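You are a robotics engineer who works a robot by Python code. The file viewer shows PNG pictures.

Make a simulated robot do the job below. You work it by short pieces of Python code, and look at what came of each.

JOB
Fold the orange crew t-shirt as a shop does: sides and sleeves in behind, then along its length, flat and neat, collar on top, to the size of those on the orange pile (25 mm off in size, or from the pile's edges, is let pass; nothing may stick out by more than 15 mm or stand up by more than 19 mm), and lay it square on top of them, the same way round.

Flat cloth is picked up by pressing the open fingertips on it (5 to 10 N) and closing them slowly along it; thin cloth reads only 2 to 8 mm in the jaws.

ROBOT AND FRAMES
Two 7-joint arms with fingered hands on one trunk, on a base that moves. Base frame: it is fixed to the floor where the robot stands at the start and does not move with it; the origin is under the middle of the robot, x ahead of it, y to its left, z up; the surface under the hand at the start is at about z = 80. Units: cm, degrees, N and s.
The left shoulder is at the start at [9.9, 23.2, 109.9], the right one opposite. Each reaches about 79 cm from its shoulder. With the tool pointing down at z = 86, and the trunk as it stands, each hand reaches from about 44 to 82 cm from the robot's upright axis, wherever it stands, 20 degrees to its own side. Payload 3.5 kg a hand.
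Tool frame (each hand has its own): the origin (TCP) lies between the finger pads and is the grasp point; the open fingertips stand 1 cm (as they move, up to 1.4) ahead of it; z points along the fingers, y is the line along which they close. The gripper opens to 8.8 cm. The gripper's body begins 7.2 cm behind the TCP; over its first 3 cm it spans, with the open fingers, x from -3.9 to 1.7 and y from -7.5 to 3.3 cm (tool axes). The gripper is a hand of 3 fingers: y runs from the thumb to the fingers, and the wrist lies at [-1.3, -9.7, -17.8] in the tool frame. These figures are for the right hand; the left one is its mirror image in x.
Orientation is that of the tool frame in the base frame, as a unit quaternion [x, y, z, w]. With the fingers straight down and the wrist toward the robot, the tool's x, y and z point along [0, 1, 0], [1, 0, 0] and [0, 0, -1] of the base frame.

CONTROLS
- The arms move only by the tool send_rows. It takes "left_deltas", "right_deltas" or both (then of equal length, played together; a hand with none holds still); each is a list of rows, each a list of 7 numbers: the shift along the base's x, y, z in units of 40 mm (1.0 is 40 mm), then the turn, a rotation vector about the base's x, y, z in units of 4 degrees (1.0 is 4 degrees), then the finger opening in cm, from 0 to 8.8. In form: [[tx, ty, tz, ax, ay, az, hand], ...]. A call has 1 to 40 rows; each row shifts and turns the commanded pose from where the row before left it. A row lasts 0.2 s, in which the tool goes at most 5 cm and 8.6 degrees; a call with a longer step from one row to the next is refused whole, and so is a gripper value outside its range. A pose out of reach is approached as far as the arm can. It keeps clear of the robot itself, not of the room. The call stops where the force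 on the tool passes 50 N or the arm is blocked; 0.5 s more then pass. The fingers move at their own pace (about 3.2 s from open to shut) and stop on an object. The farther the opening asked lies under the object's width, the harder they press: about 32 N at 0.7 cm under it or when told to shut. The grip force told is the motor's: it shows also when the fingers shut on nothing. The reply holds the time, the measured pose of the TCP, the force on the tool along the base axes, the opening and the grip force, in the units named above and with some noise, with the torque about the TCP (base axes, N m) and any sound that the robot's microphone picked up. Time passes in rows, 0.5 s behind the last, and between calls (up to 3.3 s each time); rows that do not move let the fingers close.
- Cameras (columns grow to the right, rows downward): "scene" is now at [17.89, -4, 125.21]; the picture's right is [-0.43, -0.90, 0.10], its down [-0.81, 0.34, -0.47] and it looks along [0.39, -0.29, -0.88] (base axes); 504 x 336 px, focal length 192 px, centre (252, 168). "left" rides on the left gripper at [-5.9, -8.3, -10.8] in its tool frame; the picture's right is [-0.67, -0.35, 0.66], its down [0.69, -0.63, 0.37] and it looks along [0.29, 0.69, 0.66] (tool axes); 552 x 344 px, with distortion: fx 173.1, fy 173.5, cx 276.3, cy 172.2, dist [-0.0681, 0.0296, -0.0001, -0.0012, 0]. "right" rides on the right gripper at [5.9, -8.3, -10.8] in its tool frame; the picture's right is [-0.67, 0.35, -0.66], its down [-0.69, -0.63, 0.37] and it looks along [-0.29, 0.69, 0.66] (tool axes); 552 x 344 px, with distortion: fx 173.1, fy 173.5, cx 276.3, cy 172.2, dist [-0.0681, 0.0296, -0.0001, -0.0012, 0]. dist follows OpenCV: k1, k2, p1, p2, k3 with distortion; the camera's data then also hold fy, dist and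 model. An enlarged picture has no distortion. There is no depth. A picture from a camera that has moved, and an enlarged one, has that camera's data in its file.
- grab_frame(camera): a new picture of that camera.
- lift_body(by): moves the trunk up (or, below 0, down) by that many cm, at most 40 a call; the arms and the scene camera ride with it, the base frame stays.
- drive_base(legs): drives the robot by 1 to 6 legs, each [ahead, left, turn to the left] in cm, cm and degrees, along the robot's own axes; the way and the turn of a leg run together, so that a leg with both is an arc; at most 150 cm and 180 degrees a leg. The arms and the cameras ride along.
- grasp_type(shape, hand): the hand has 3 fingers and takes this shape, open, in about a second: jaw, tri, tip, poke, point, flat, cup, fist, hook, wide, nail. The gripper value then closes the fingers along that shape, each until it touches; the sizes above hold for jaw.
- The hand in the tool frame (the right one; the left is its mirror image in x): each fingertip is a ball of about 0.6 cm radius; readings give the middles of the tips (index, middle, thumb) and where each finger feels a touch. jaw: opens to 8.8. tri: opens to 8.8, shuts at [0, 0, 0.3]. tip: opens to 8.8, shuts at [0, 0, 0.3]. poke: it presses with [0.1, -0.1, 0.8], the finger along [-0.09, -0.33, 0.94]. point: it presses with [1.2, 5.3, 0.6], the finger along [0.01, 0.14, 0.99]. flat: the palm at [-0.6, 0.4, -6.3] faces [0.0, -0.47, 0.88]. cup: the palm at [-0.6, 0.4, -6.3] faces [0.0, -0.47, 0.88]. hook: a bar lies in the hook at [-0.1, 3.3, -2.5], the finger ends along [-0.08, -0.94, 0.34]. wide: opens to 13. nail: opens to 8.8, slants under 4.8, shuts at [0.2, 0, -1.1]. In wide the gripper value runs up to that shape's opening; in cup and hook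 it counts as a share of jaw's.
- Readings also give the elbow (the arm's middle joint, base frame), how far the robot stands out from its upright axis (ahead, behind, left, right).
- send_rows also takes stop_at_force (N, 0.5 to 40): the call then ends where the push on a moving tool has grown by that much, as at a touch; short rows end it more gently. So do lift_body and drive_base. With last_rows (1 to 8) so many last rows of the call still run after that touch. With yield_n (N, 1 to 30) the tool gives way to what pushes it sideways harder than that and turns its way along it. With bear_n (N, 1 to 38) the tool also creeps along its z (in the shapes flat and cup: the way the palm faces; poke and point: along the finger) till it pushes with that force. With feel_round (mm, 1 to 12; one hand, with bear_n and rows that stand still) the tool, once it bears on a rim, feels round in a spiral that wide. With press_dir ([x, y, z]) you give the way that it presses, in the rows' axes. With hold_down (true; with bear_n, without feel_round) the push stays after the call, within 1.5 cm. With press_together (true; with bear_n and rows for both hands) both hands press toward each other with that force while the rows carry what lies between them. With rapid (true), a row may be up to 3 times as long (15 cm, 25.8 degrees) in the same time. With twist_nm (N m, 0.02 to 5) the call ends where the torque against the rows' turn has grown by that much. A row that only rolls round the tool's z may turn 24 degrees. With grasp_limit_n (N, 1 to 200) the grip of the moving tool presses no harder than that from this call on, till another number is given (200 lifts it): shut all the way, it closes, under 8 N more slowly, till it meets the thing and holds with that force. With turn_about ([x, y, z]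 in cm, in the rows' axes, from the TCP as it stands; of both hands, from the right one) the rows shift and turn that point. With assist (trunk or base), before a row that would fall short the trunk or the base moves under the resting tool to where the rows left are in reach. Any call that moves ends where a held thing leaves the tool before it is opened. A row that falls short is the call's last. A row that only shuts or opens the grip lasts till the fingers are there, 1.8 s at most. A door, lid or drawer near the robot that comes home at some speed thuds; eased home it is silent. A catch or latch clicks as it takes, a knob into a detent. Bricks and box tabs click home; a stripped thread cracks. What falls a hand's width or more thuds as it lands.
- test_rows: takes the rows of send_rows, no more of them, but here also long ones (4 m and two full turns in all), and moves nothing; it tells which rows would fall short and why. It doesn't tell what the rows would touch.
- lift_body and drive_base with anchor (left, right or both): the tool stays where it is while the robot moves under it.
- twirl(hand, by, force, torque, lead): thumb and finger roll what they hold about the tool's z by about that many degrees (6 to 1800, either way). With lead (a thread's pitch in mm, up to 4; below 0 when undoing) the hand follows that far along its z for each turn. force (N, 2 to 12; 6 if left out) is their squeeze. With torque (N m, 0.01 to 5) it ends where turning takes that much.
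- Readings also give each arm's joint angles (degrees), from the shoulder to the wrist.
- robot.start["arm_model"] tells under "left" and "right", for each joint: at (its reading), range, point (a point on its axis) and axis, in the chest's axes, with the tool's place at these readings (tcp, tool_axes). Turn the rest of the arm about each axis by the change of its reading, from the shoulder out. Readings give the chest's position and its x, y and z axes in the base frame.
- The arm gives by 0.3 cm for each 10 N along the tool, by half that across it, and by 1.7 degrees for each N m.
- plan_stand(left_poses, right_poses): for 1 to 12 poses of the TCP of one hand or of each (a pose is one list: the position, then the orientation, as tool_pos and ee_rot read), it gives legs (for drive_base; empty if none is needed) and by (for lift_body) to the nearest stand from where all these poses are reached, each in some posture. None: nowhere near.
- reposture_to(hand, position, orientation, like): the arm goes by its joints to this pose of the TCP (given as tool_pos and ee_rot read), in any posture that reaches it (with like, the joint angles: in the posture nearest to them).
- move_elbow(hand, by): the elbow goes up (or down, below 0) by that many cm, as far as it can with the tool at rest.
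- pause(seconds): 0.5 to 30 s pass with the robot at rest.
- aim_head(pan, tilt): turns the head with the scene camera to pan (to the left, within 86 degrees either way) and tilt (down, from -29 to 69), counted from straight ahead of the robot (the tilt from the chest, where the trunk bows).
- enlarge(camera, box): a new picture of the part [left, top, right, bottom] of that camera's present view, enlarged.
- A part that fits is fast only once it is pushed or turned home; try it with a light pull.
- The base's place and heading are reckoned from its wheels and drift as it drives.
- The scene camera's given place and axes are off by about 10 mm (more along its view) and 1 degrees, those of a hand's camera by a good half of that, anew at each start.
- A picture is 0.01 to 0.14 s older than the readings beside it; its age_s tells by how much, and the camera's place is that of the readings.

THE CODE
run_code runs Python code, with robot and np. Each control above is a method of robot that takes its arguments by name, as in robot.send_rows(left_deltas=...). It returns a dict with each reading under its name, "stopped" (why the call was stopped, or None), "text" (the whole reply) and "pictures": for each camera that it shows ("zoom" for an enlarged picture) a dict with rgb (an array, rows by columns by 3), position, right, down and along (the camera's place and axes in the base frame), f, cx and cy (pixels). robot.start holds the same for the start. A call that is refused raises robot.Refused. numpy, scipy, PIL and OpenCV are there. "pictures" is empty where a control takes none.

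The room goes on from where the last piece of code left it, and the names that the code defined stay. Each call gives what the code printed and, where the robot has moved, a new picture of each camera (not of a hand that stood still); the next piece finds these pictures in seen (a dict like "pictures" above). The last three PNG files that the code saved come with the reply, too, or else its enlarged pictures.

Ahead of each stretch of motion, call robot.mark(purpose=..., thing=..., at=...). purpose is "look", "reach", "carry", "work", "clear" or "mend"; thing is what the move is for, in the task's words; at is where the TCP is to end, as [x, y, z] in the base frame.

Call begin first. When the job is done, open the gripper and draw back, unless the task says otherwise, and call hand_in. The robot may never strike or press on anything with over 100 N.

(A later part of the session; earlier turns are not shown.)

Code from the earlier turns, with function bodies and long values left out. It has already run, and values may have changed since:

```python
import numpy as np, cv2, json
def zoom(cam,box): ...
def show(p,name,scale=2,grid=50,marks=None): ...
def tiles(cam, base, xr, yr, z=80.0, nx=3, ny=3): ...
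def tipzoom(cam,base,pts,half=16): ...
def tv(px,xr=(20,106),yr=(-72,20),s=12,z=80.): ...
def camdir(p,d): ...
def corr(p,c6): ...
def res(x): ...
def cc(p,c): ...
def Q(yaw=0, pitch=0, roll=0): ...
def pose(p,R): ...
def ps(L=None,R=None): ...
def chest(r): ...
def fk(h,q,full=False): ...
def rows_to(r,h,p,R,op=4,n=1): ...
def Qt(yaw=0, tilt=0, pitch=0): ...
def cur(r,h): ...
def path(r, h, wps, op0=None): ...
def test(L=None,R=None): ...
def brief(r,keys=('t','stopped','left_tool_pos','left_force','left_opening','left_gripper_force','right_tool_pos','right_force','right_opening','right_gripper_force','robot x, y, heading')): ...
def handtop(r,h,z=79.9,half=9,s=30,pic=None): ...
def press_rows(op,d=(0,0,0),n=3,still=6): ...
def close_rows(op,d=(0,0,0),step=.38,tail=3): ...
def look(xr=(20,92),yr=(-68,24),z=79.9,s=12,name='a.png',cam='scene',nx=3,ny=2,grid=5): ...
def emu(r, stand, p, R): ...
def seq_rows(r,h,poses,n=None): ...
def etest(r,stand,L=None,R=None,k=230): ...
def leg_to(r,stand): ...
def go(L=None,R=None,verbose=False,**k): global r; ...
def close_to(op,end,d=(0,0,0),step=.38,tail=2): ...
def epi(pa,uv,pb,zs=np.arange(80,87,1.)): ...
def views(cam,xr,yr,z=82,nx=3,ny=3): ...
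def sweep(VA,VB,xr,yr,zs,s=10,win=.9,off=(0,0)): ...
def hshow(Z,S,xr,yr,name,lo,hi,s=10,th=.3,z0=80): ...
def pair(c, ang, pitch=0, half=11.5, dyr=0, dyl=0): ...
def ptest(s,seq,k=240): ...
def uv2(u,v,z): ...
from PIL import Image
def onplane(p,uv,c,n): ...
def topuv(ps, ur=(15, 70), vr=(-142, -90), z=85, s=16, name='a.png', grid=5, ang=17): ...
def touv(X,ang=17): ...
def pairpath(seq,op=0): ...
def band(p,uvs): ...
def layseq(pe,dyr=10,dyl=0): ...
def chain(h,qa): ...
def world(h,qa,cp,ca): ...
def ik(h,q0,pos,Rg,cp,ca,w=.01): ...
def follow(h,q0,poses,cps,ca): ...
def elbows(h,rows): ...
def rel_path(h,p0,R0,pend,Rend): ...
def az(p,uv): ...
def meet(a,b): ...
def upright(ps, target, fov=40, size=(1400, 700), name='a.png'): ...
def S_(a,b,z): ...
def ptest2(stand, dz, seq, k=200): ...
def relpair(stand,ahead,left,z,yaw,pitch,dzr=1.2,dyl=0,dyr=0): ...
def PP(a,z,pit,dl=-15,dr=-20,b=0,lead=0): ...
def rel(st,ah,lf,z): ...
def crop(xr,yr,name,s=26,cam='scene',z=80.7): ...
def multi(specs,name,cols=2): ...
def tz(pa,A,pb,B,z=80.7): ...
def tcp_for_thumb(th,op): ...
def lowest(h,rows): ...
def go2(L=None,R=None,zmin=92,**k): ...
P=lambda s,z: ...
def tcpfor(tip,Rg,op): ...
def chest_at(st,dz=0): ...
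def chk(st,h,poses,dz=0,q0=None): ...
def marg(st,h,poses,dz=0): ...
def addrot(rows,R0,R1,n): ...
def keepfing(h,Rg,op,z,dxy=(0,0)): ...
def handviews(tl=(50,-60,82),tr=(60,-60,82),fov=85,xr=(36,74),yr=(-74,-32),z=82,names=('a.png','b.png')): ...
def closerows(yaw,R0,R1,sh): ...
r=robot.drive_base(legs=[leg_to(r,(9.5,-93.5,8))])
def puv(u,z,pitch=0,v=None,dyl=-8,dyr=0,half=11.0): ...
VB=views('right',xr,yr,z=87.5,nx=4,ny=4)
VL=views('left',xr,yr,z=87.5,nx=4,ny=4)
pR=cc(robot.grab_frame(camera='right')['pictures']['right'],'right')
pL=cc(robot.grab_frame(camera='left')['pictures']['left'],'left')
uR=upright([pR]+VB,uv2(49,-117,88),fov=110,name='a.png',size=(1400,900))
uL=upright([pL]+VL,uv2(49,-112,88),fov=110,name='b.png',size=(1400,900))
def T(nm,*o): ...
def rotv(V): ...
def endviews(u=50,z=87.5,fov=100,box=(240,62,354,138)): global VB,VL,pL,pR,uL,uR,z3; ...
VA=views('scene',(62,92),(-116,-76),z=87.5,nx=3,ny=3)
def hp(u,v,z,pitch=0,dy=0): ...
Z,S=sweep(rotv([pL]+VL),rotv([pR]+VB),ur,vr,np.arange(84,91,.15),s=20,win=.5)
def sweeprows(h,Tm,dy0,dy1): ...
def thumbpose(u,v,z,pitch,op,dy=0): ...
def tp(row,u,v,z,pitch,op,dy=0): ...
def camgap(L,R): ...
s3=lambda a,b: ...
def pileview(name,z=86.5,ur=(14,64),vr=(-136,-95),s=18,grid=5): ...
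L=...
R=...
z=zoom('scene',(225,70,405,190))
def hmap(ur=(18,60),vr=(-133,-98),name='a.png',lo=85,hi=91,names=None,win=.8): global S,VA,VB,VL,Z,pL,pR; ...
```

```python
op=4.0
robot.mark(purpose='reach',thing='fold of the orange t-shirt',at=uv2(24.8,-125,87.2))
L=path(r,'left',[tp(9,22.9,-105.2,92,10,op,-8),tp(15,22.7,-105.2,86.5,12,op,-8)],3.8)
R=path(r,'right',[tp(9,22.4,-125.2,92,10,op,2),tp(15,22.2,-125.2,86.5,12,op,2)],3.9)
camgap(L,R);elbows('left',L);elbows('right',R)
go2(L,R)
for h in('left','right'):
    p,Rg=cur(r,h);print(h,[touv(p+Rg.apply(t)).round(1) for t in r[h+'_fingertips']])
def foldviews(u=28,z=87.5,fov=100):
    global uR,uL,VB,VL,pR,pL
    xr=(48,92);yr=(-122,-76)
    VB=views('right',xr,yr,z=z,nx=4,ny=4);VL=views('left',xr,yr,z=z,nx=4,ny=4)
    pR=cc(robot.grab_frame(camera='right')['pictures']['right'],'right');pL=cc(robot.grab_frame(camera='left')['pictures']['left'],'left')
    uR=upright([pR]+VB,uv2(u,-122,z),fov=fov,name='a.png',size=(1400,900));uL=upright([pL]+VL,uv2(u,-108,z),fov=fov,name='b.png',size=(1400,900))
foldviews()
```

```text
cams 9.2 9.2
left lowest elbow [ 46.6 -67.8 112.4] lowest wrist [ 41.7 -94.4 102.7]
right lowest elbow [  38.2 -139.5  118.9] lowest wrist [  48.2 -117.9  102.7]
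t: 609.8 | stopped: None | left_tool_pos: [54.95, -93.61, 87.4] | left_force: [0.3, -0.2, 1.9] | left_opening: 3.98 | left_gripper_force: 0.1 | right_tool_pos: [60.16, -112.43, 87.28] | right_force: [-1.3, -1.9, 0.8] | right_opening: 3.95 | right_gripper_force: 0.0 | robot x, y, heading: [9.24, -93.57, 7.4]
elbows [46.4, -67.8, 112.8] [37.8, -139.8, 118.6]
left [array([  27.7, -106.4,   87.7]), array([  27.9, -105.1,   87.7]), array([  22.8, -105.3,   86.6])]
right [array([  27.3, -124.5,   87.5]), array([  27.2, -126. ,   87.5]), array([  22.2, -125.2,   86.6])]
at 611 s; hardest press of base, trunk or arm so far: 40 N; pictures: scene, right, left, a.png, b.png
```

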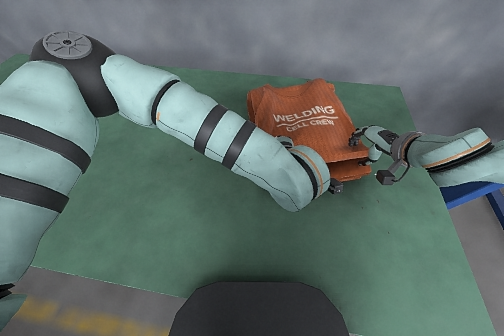

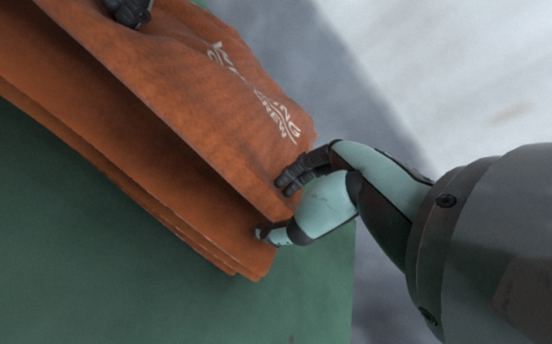

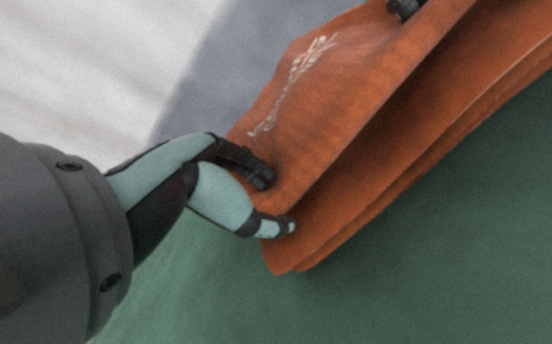

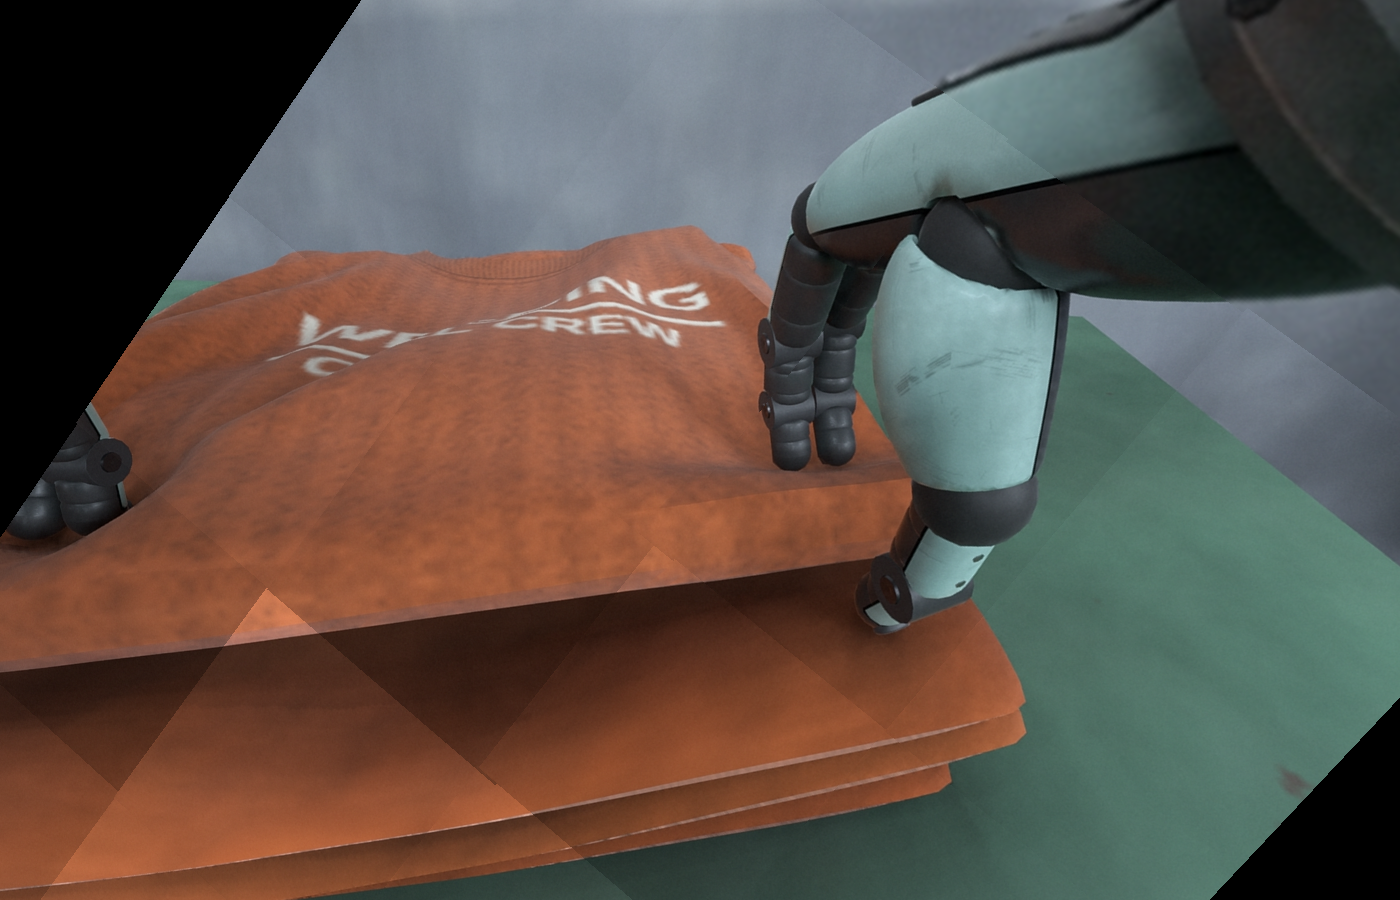

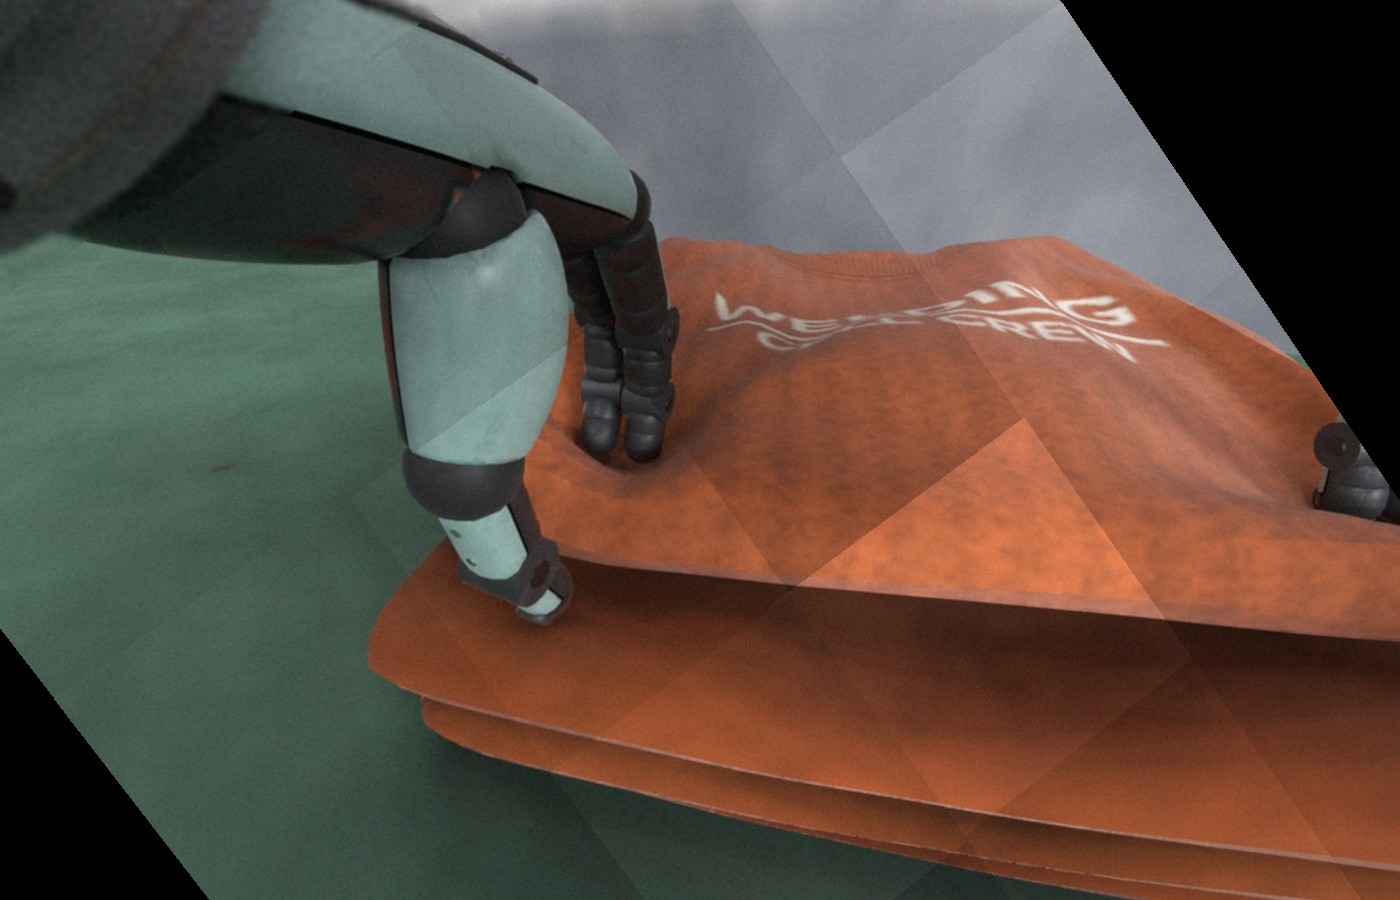

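```python
def fingerpose(u,v,z,pitch,op,dy=0):
    Rg=Q(17+dy,pitch);ty=np.interp(op,[0.4,1.2,3.8,8.8],[.85,1.25,2.52,5.0])
    return np.array(uv2(u,v,z))-Rg.apply([0,ty,.28]),Rg
def fp(row,u,v,z,pitch,op,dy=0): return (row,*fingerpose(u,v,z,pitch,op,dy),op)
FL=(27.75,-105.95,87.6);FR=(27.25,-125.05,87.4)
L=path(r,'left',[fp(4,*FL,14,2.7,-8),fp(9,*FL,18,1.0,-8)],4.0)+[[0,0,0,0,0,0,0.0]]*3
R=path(r,'right',[fp(4,*FR,14,2.7,2),fp(9,*FR,18,1.0,2)],4.0)+[[0,0,0,0,0,0,0.0]]*3
if go2(L,R,grasp_limit_n=12) and min(r['left_opening'],r['right_opening'])>0.55:
    pl,Rl=cur(r,'left');pr,Rr=cur(r,'right');U=np.array(uv2(1,0,0))
    robot.mark(purpose='carry',thing='folded orange t-shirt',at=list(pr-3.4*U))
    L=path(r,'left',[(3,pl-.3*U+[0,0,.7],Rl,0),(13,pl-3.8*U+[0,0,.7],Q(9,10),0)],0);R=path(r,'right',[(3,pr-.3*U+[0,0,.7],Rr,0),(13,pr-3.4*U+[0,0,.7],Q(19,10),0)],0)
    go2(L,R)
foldviews()
V1=pileview('c.png',ur=(14,66))
```

```text
t: 614.2 | stopped: None | left_tool_pos: [56.24, -93.42, 87.58] | left_force: [-0.4, -1.2, 2.8] | left_opening: 1.2 | left_gripper_force: 11.7 | right_tool_pos: [61.42, -111.95, 87.45] | right_force: [-2.1, 0.2, 3.6] | right_opening: 1.3 | right_gripper_force: 11.8 | robot x, y, heading: [9.24, -93.57, 7.4]
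elbows [46.5, -68.4, 112.6] [38.3, -139.9, 117.5]
t: 617.8 | stopped: None | left_tool_pos: [52.71, -94.48, 88.2] | left_force: [1.1, -0.6, -0.7] | left_opening: 0.86 | left_gripper_force: 11.8 | right_tool_pos: [58.36, -112.97, 88.03] | right_force: [1.3, -0.2, -1.0] | right_opening: 1.25 | right_gripper_force: 11.7 | robot x, y, heading: [9.24, -93.57, 7.4]
elbows [46.3, -68.9, 113.9] [36.1, -140.8, 118.6]
at 618 s; hardest press of base, trunk or arm so far: 40 N; pictures: scene, right, left, a.png, b.png, c.png
```

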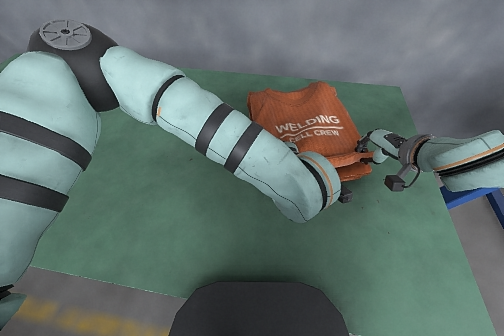

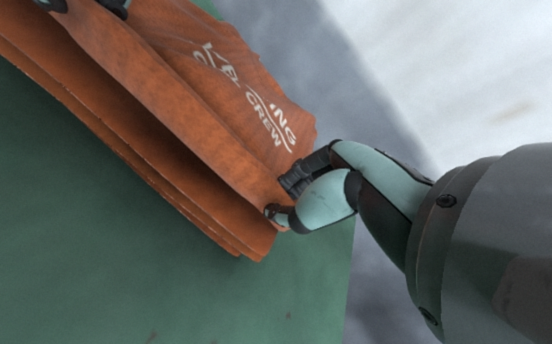

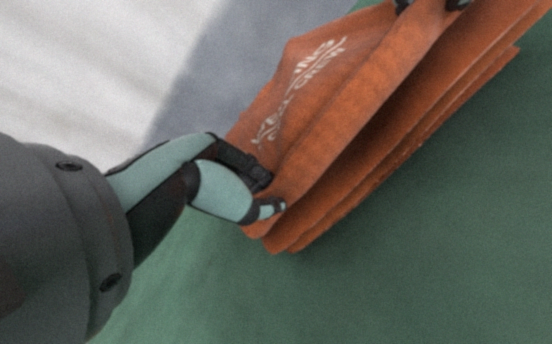

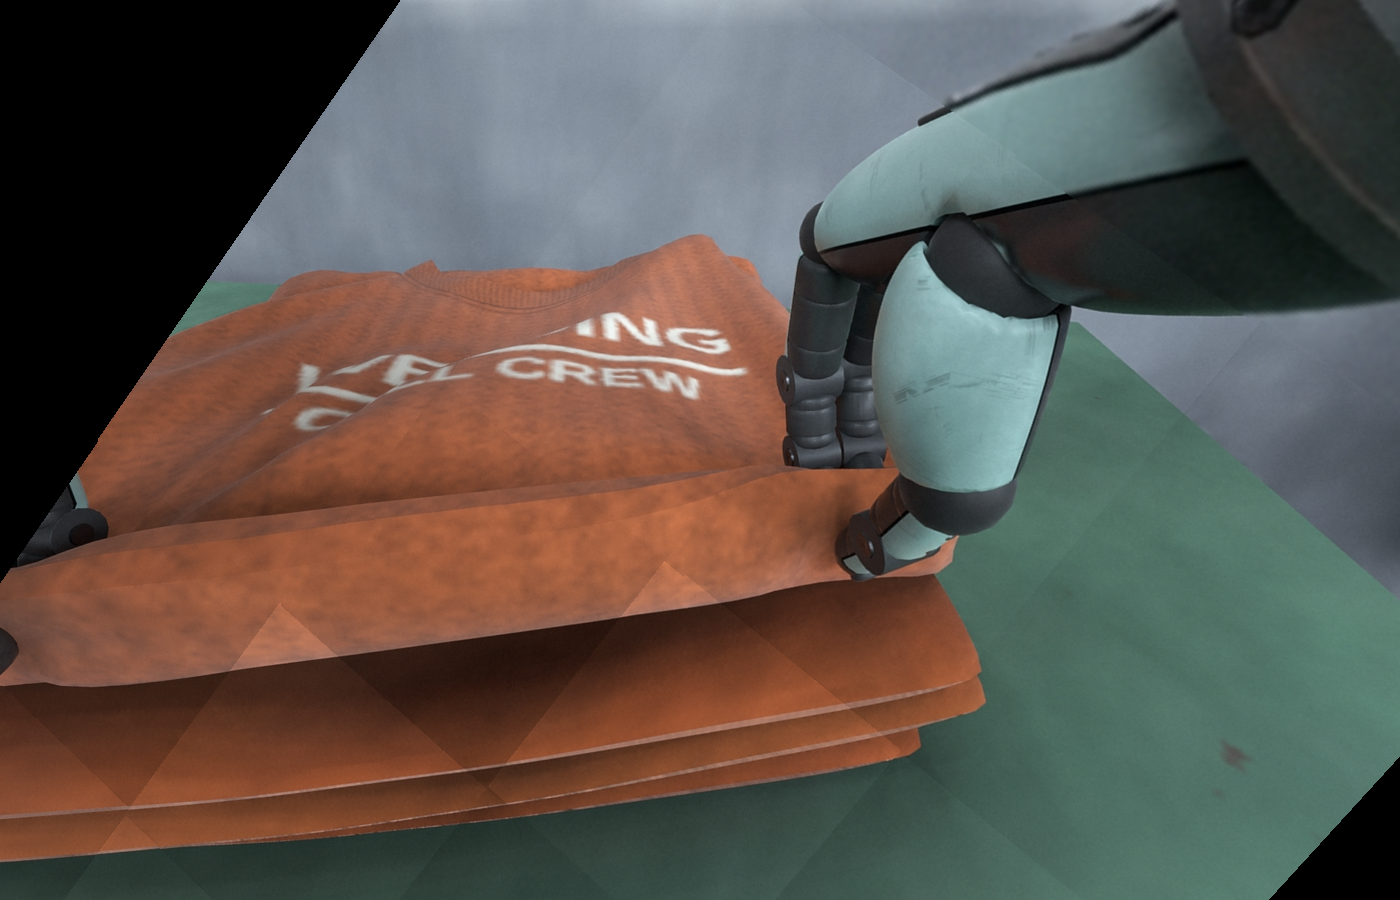

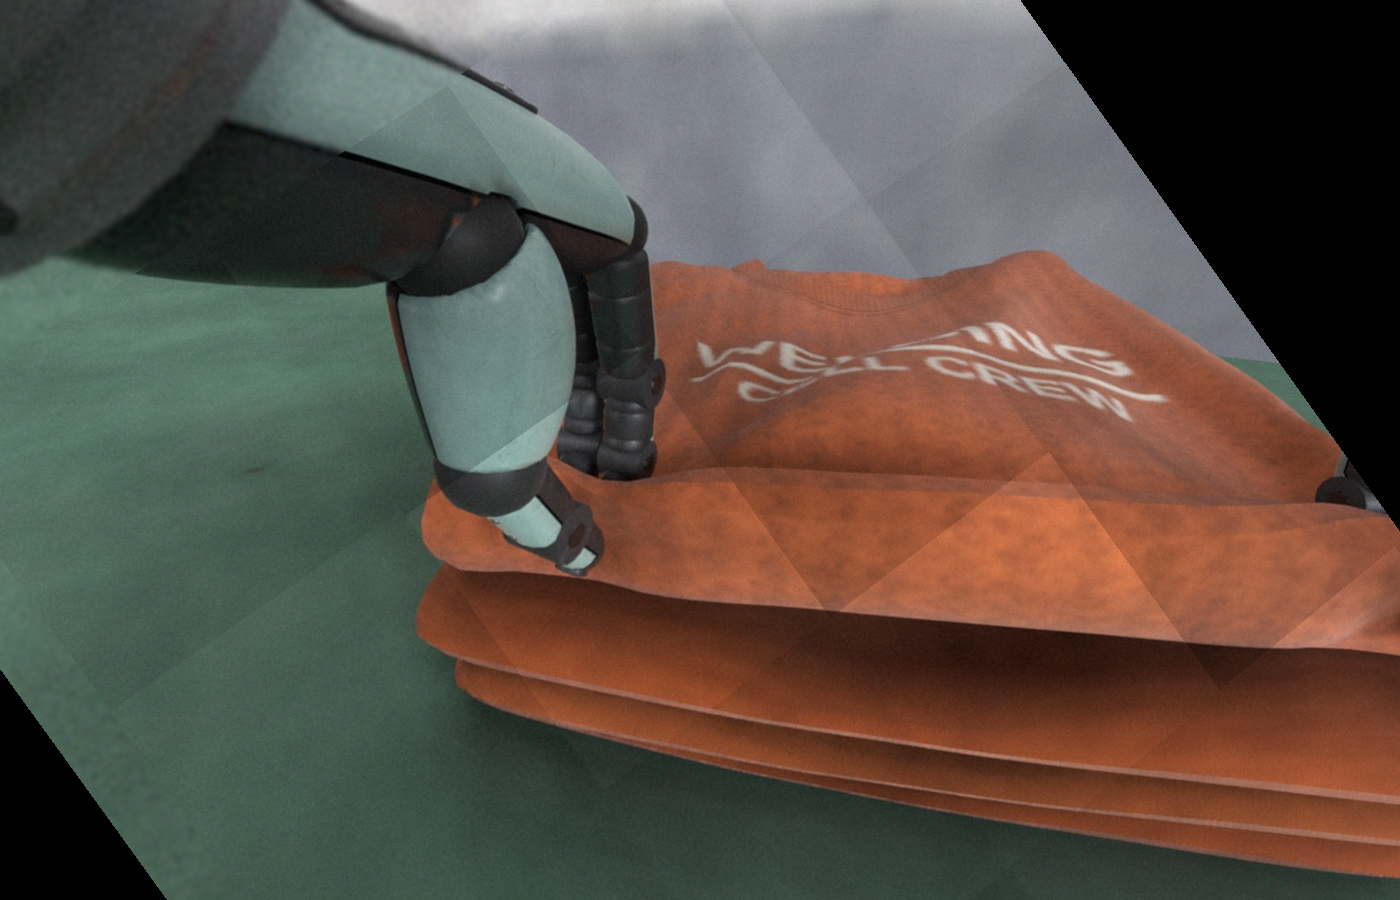

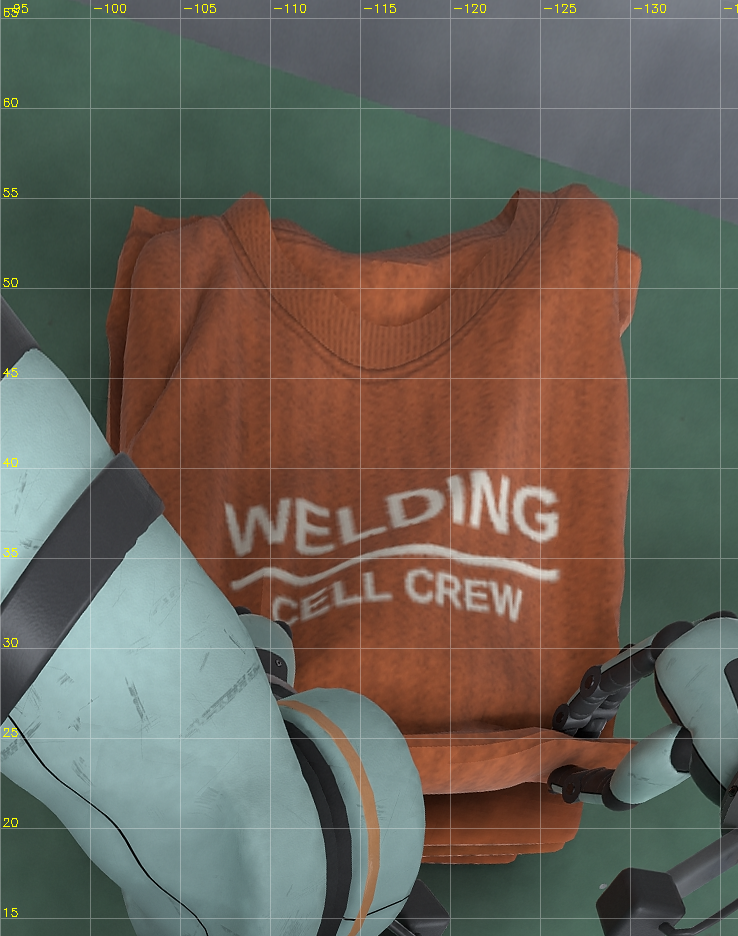

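```python
z3=cc(zoom('scene',(243,72,345,140)),'scene');show(z3,'a.png',3,grid=50)
uR=upright([pR]+VB,uv2(51,-116,88),fov=48,name='b.png',size=(1400,600))
z4=zoom('scene',(262,78,330,112));Image.fromarray(z4['rgb']).resize((1512,1008),Image.BICUBIC).save('c.png')
```

```text
at 618 s; hardest press of base, trunk or arm so far: 40 N; pictures: a.png, b.png, c.png
```

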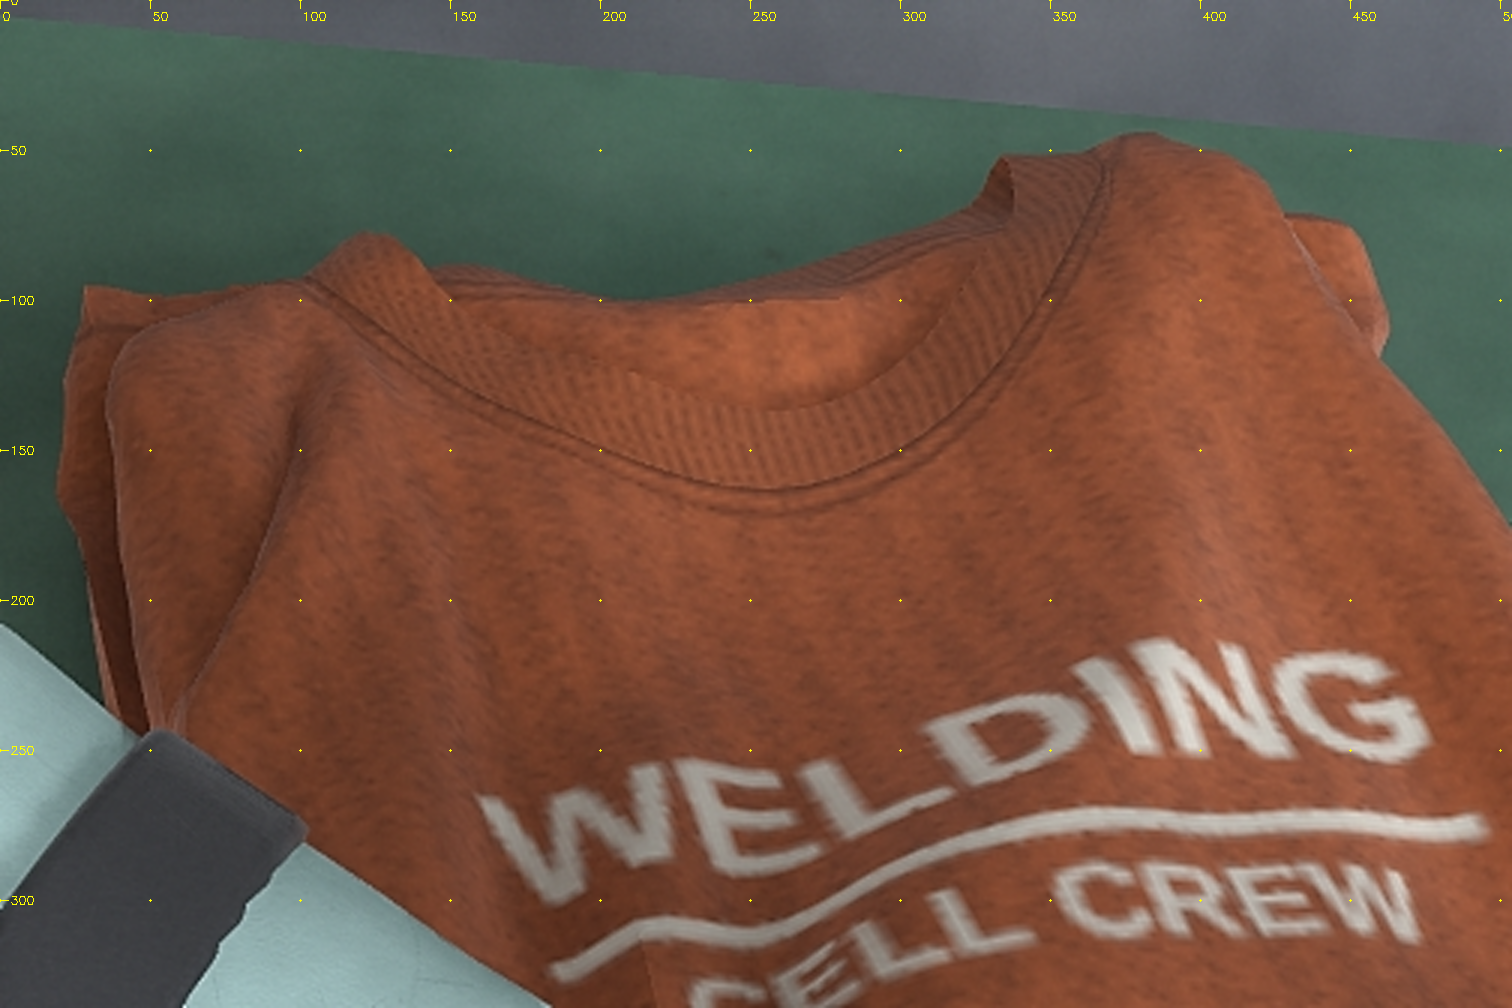

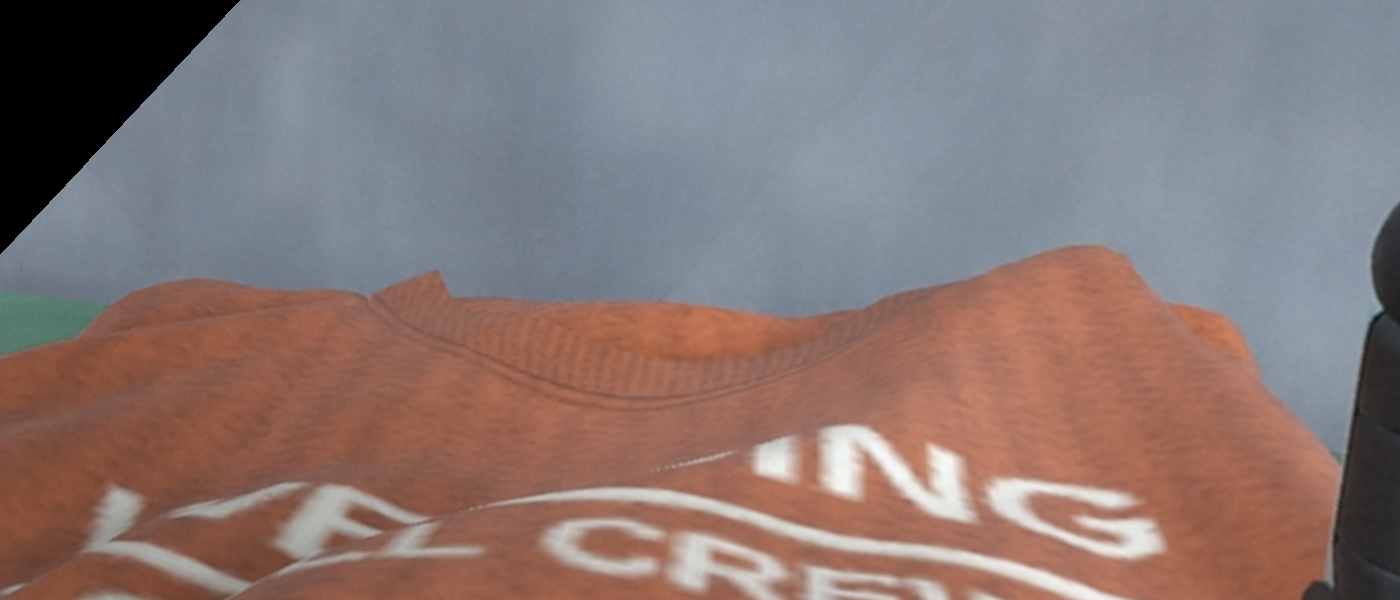

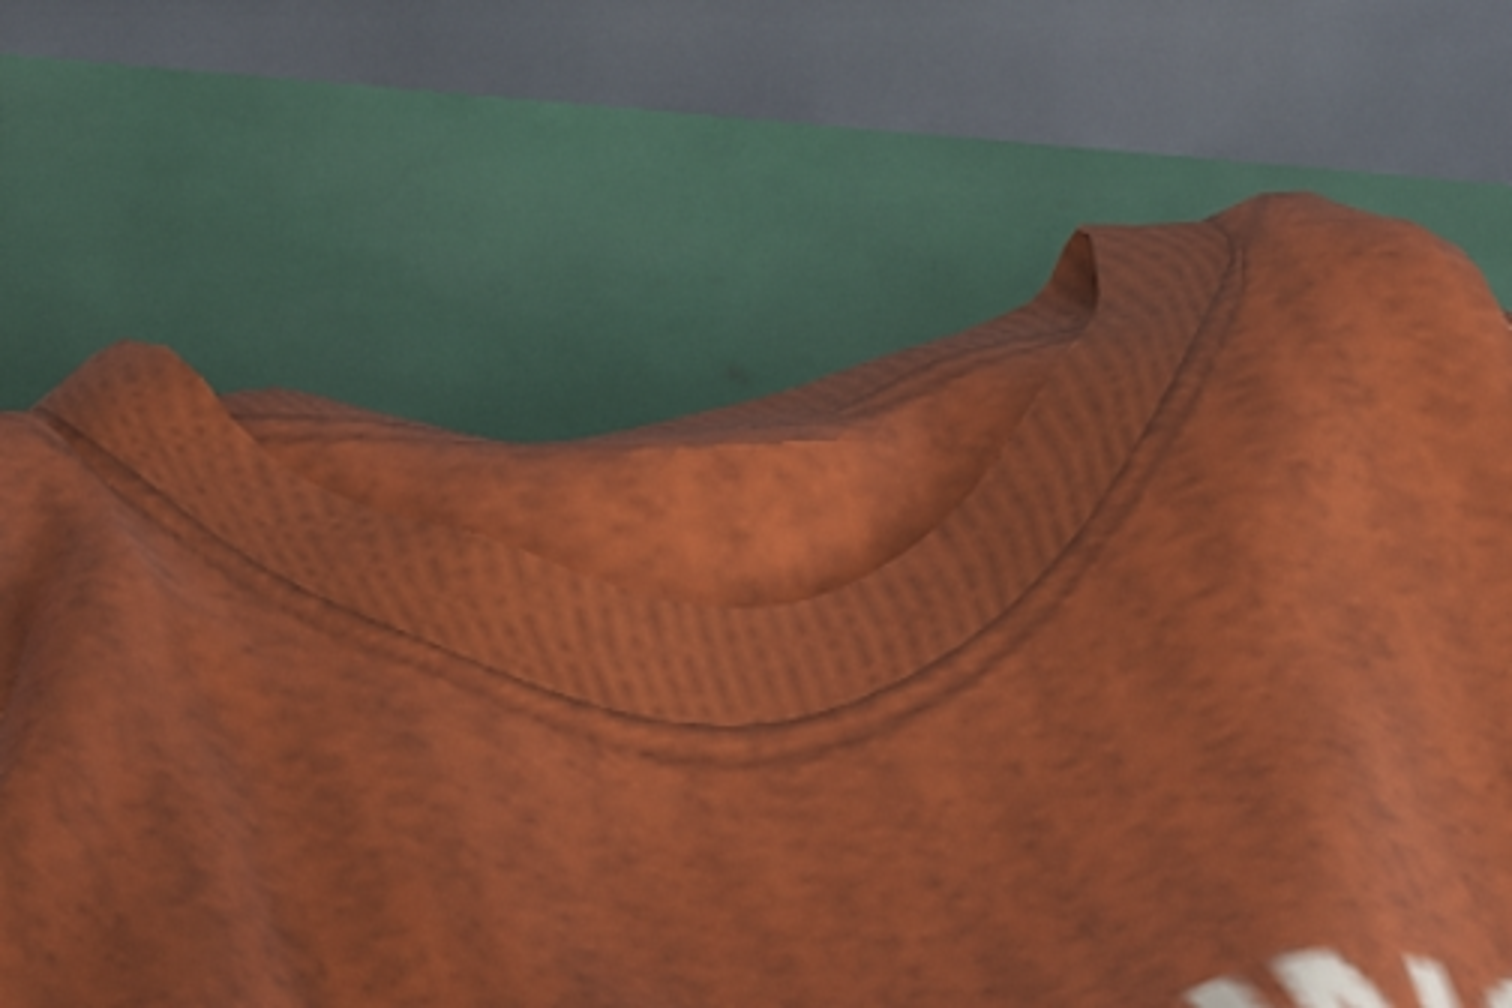

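```python
for h in('left','right'):
    p,Rg=cur(r,h);print(h,[touv(p+Rg.apply(t)).round(1) for t in r[h+'_fingertips']])
FL=(23.4,-105.9,87.6);FR=(23.5,-125.05,87.45)
robot.mark(purpose='clear',thing='folded orange t-shirt',at=uv2(24,-127,99))
L=path(r,'left',[fp(3,*FL,10,1.0,-8),fp(11,*FL,6,4.6,-8),fp(13,*FL,6,4.6,-8),fp(17,23.4,-105.7,92,6,4.6,-8),(23,*hp(27,-102,99,0,-8),4.6)],1.0)
R=path(r,'right',[fp(3,*FR,10,1.3,2),fp(11,*FR,6,4.6,2),fp(13,*FR,6,4.6,2),fp(17,23.5,-125.2,92,6,4.6,2),(23,*hp(27,-128,99,0,2),4.6)],1.3)
for rows in(L,R):
    for i in range(3): rows[i][6]=0.0
go2(L,R)
hmap(name='a.png',names=('b.png','c.png'))
```

```text
left [array([  23.7, -106.6,   88. ]), array([  24. , -105. ,   88.1]), array([  22.1, -105.7,   88. ])]
right [array([  23.9, -124.6,   87.9]), array([  23.9, -125.9,   88. ]), array([  22.1, -125. ,   87.8])]
t: 623.1 | stopped: None | left_tool_pos: [55.65, -89.69, 98.97] | left_force: [0.2, 0.6, -0.7] | left_opening: 4.66 | left_gripper_force: 0.0 | right_tool_pos: [63.19, -114.5, 98.97] | right_force: [-0.9, -0.4, -1.9] | right_opening: 4.7 | right_gripper_force: 0.1 | robot x, y, heading: [9.24, -93.57, 7.4]
elbows [44.2, -61.2, 118.3] [35.1, -139.8, 122.3]
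at 623 s; hardest press of base, trunk or arm so far: 40 N; pictures: scene, right, left, a.png, b.png, c.png
```

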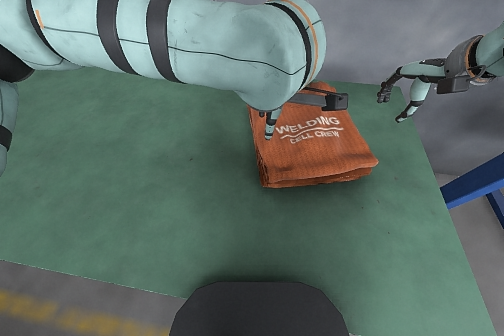

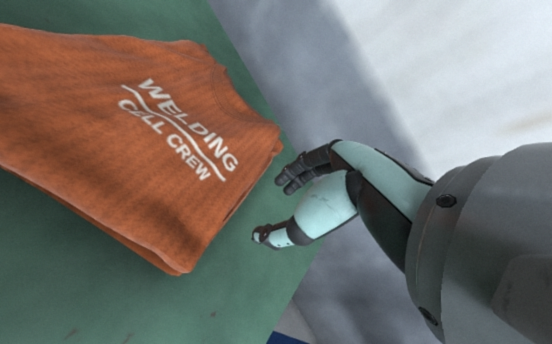

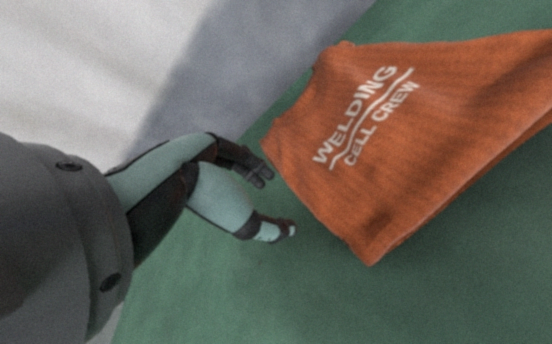

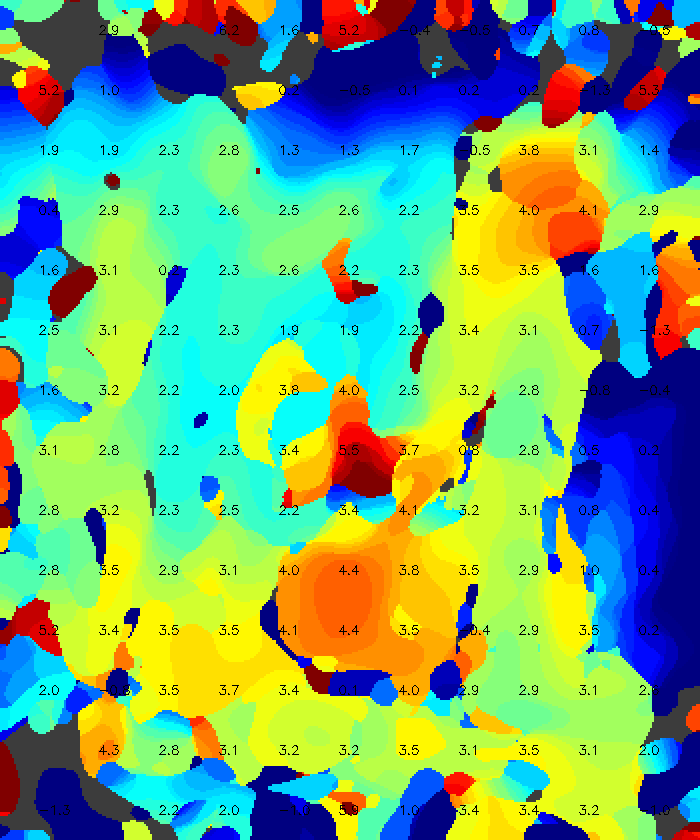

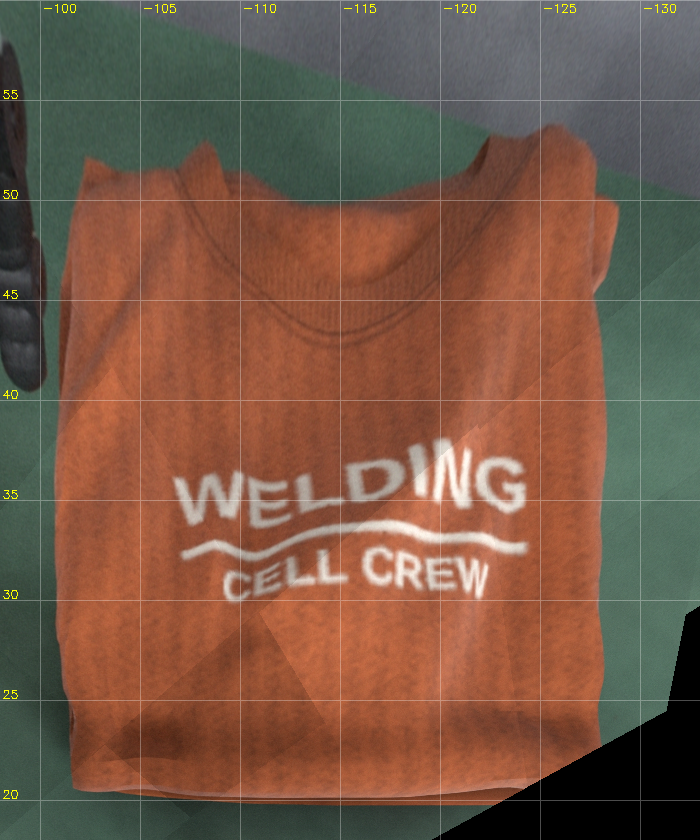

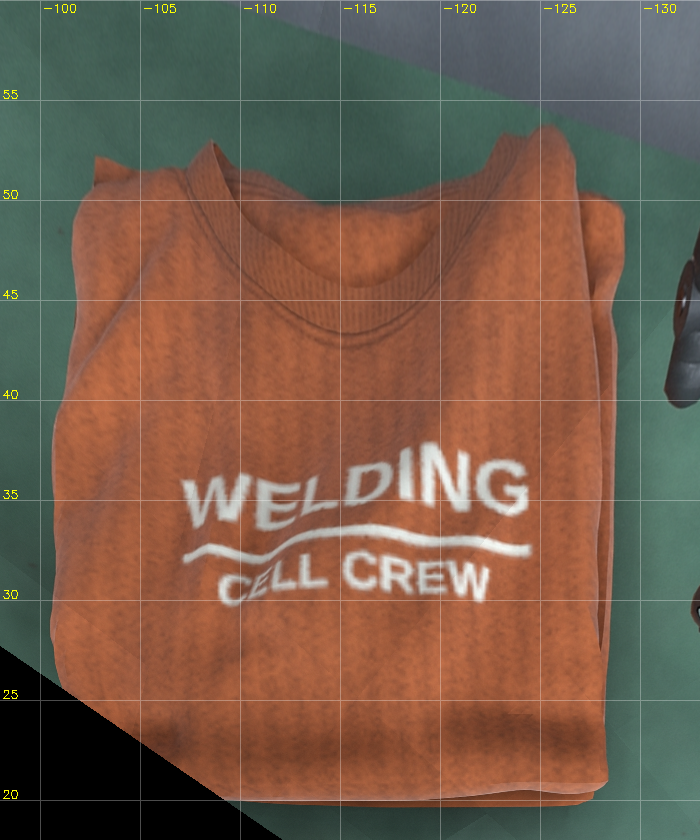

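```python
op=4.6
robot.mark(purpose='reach',thing='collar of the orange t-shirt',at=uv2(52,-125,88))
L=path(r,'left',[(14,*hp(51.5,-105.5,93,3,-10),op)],4.6);R=path(r,'right',[(14,*hp(52,-125.5,93,3,2),op)],4.6)
camgap(L,R);go2(L,R)
endviews(u=50,z=88,fov=100)
```

```text
cams 15.6 10.2
t: 627.0 | stopped: None | left_tool_pos: [80.19, -85.79, 92.92] | left_force: [0.2, 0.6, -1.3] | left_opening: 4.64 | left_gripper_force: 0.1 | right_tool_pos: [86.39, -104.75, 93.05] | right_force: [-0.6, -1.0, -1.5] | right_opening: 4.7 | right_gripper_force: 0.1 | robot x, y, heading: [9.24, -93.57, 7.4]
elbows [46.7, -67.7, 108.7] [51.1, -122.2, 116.1]
at 627 s; hardest press of base, trunk or arm so far: 40 N; pictures: scene, right, left, a.png, b.png, c.png
```

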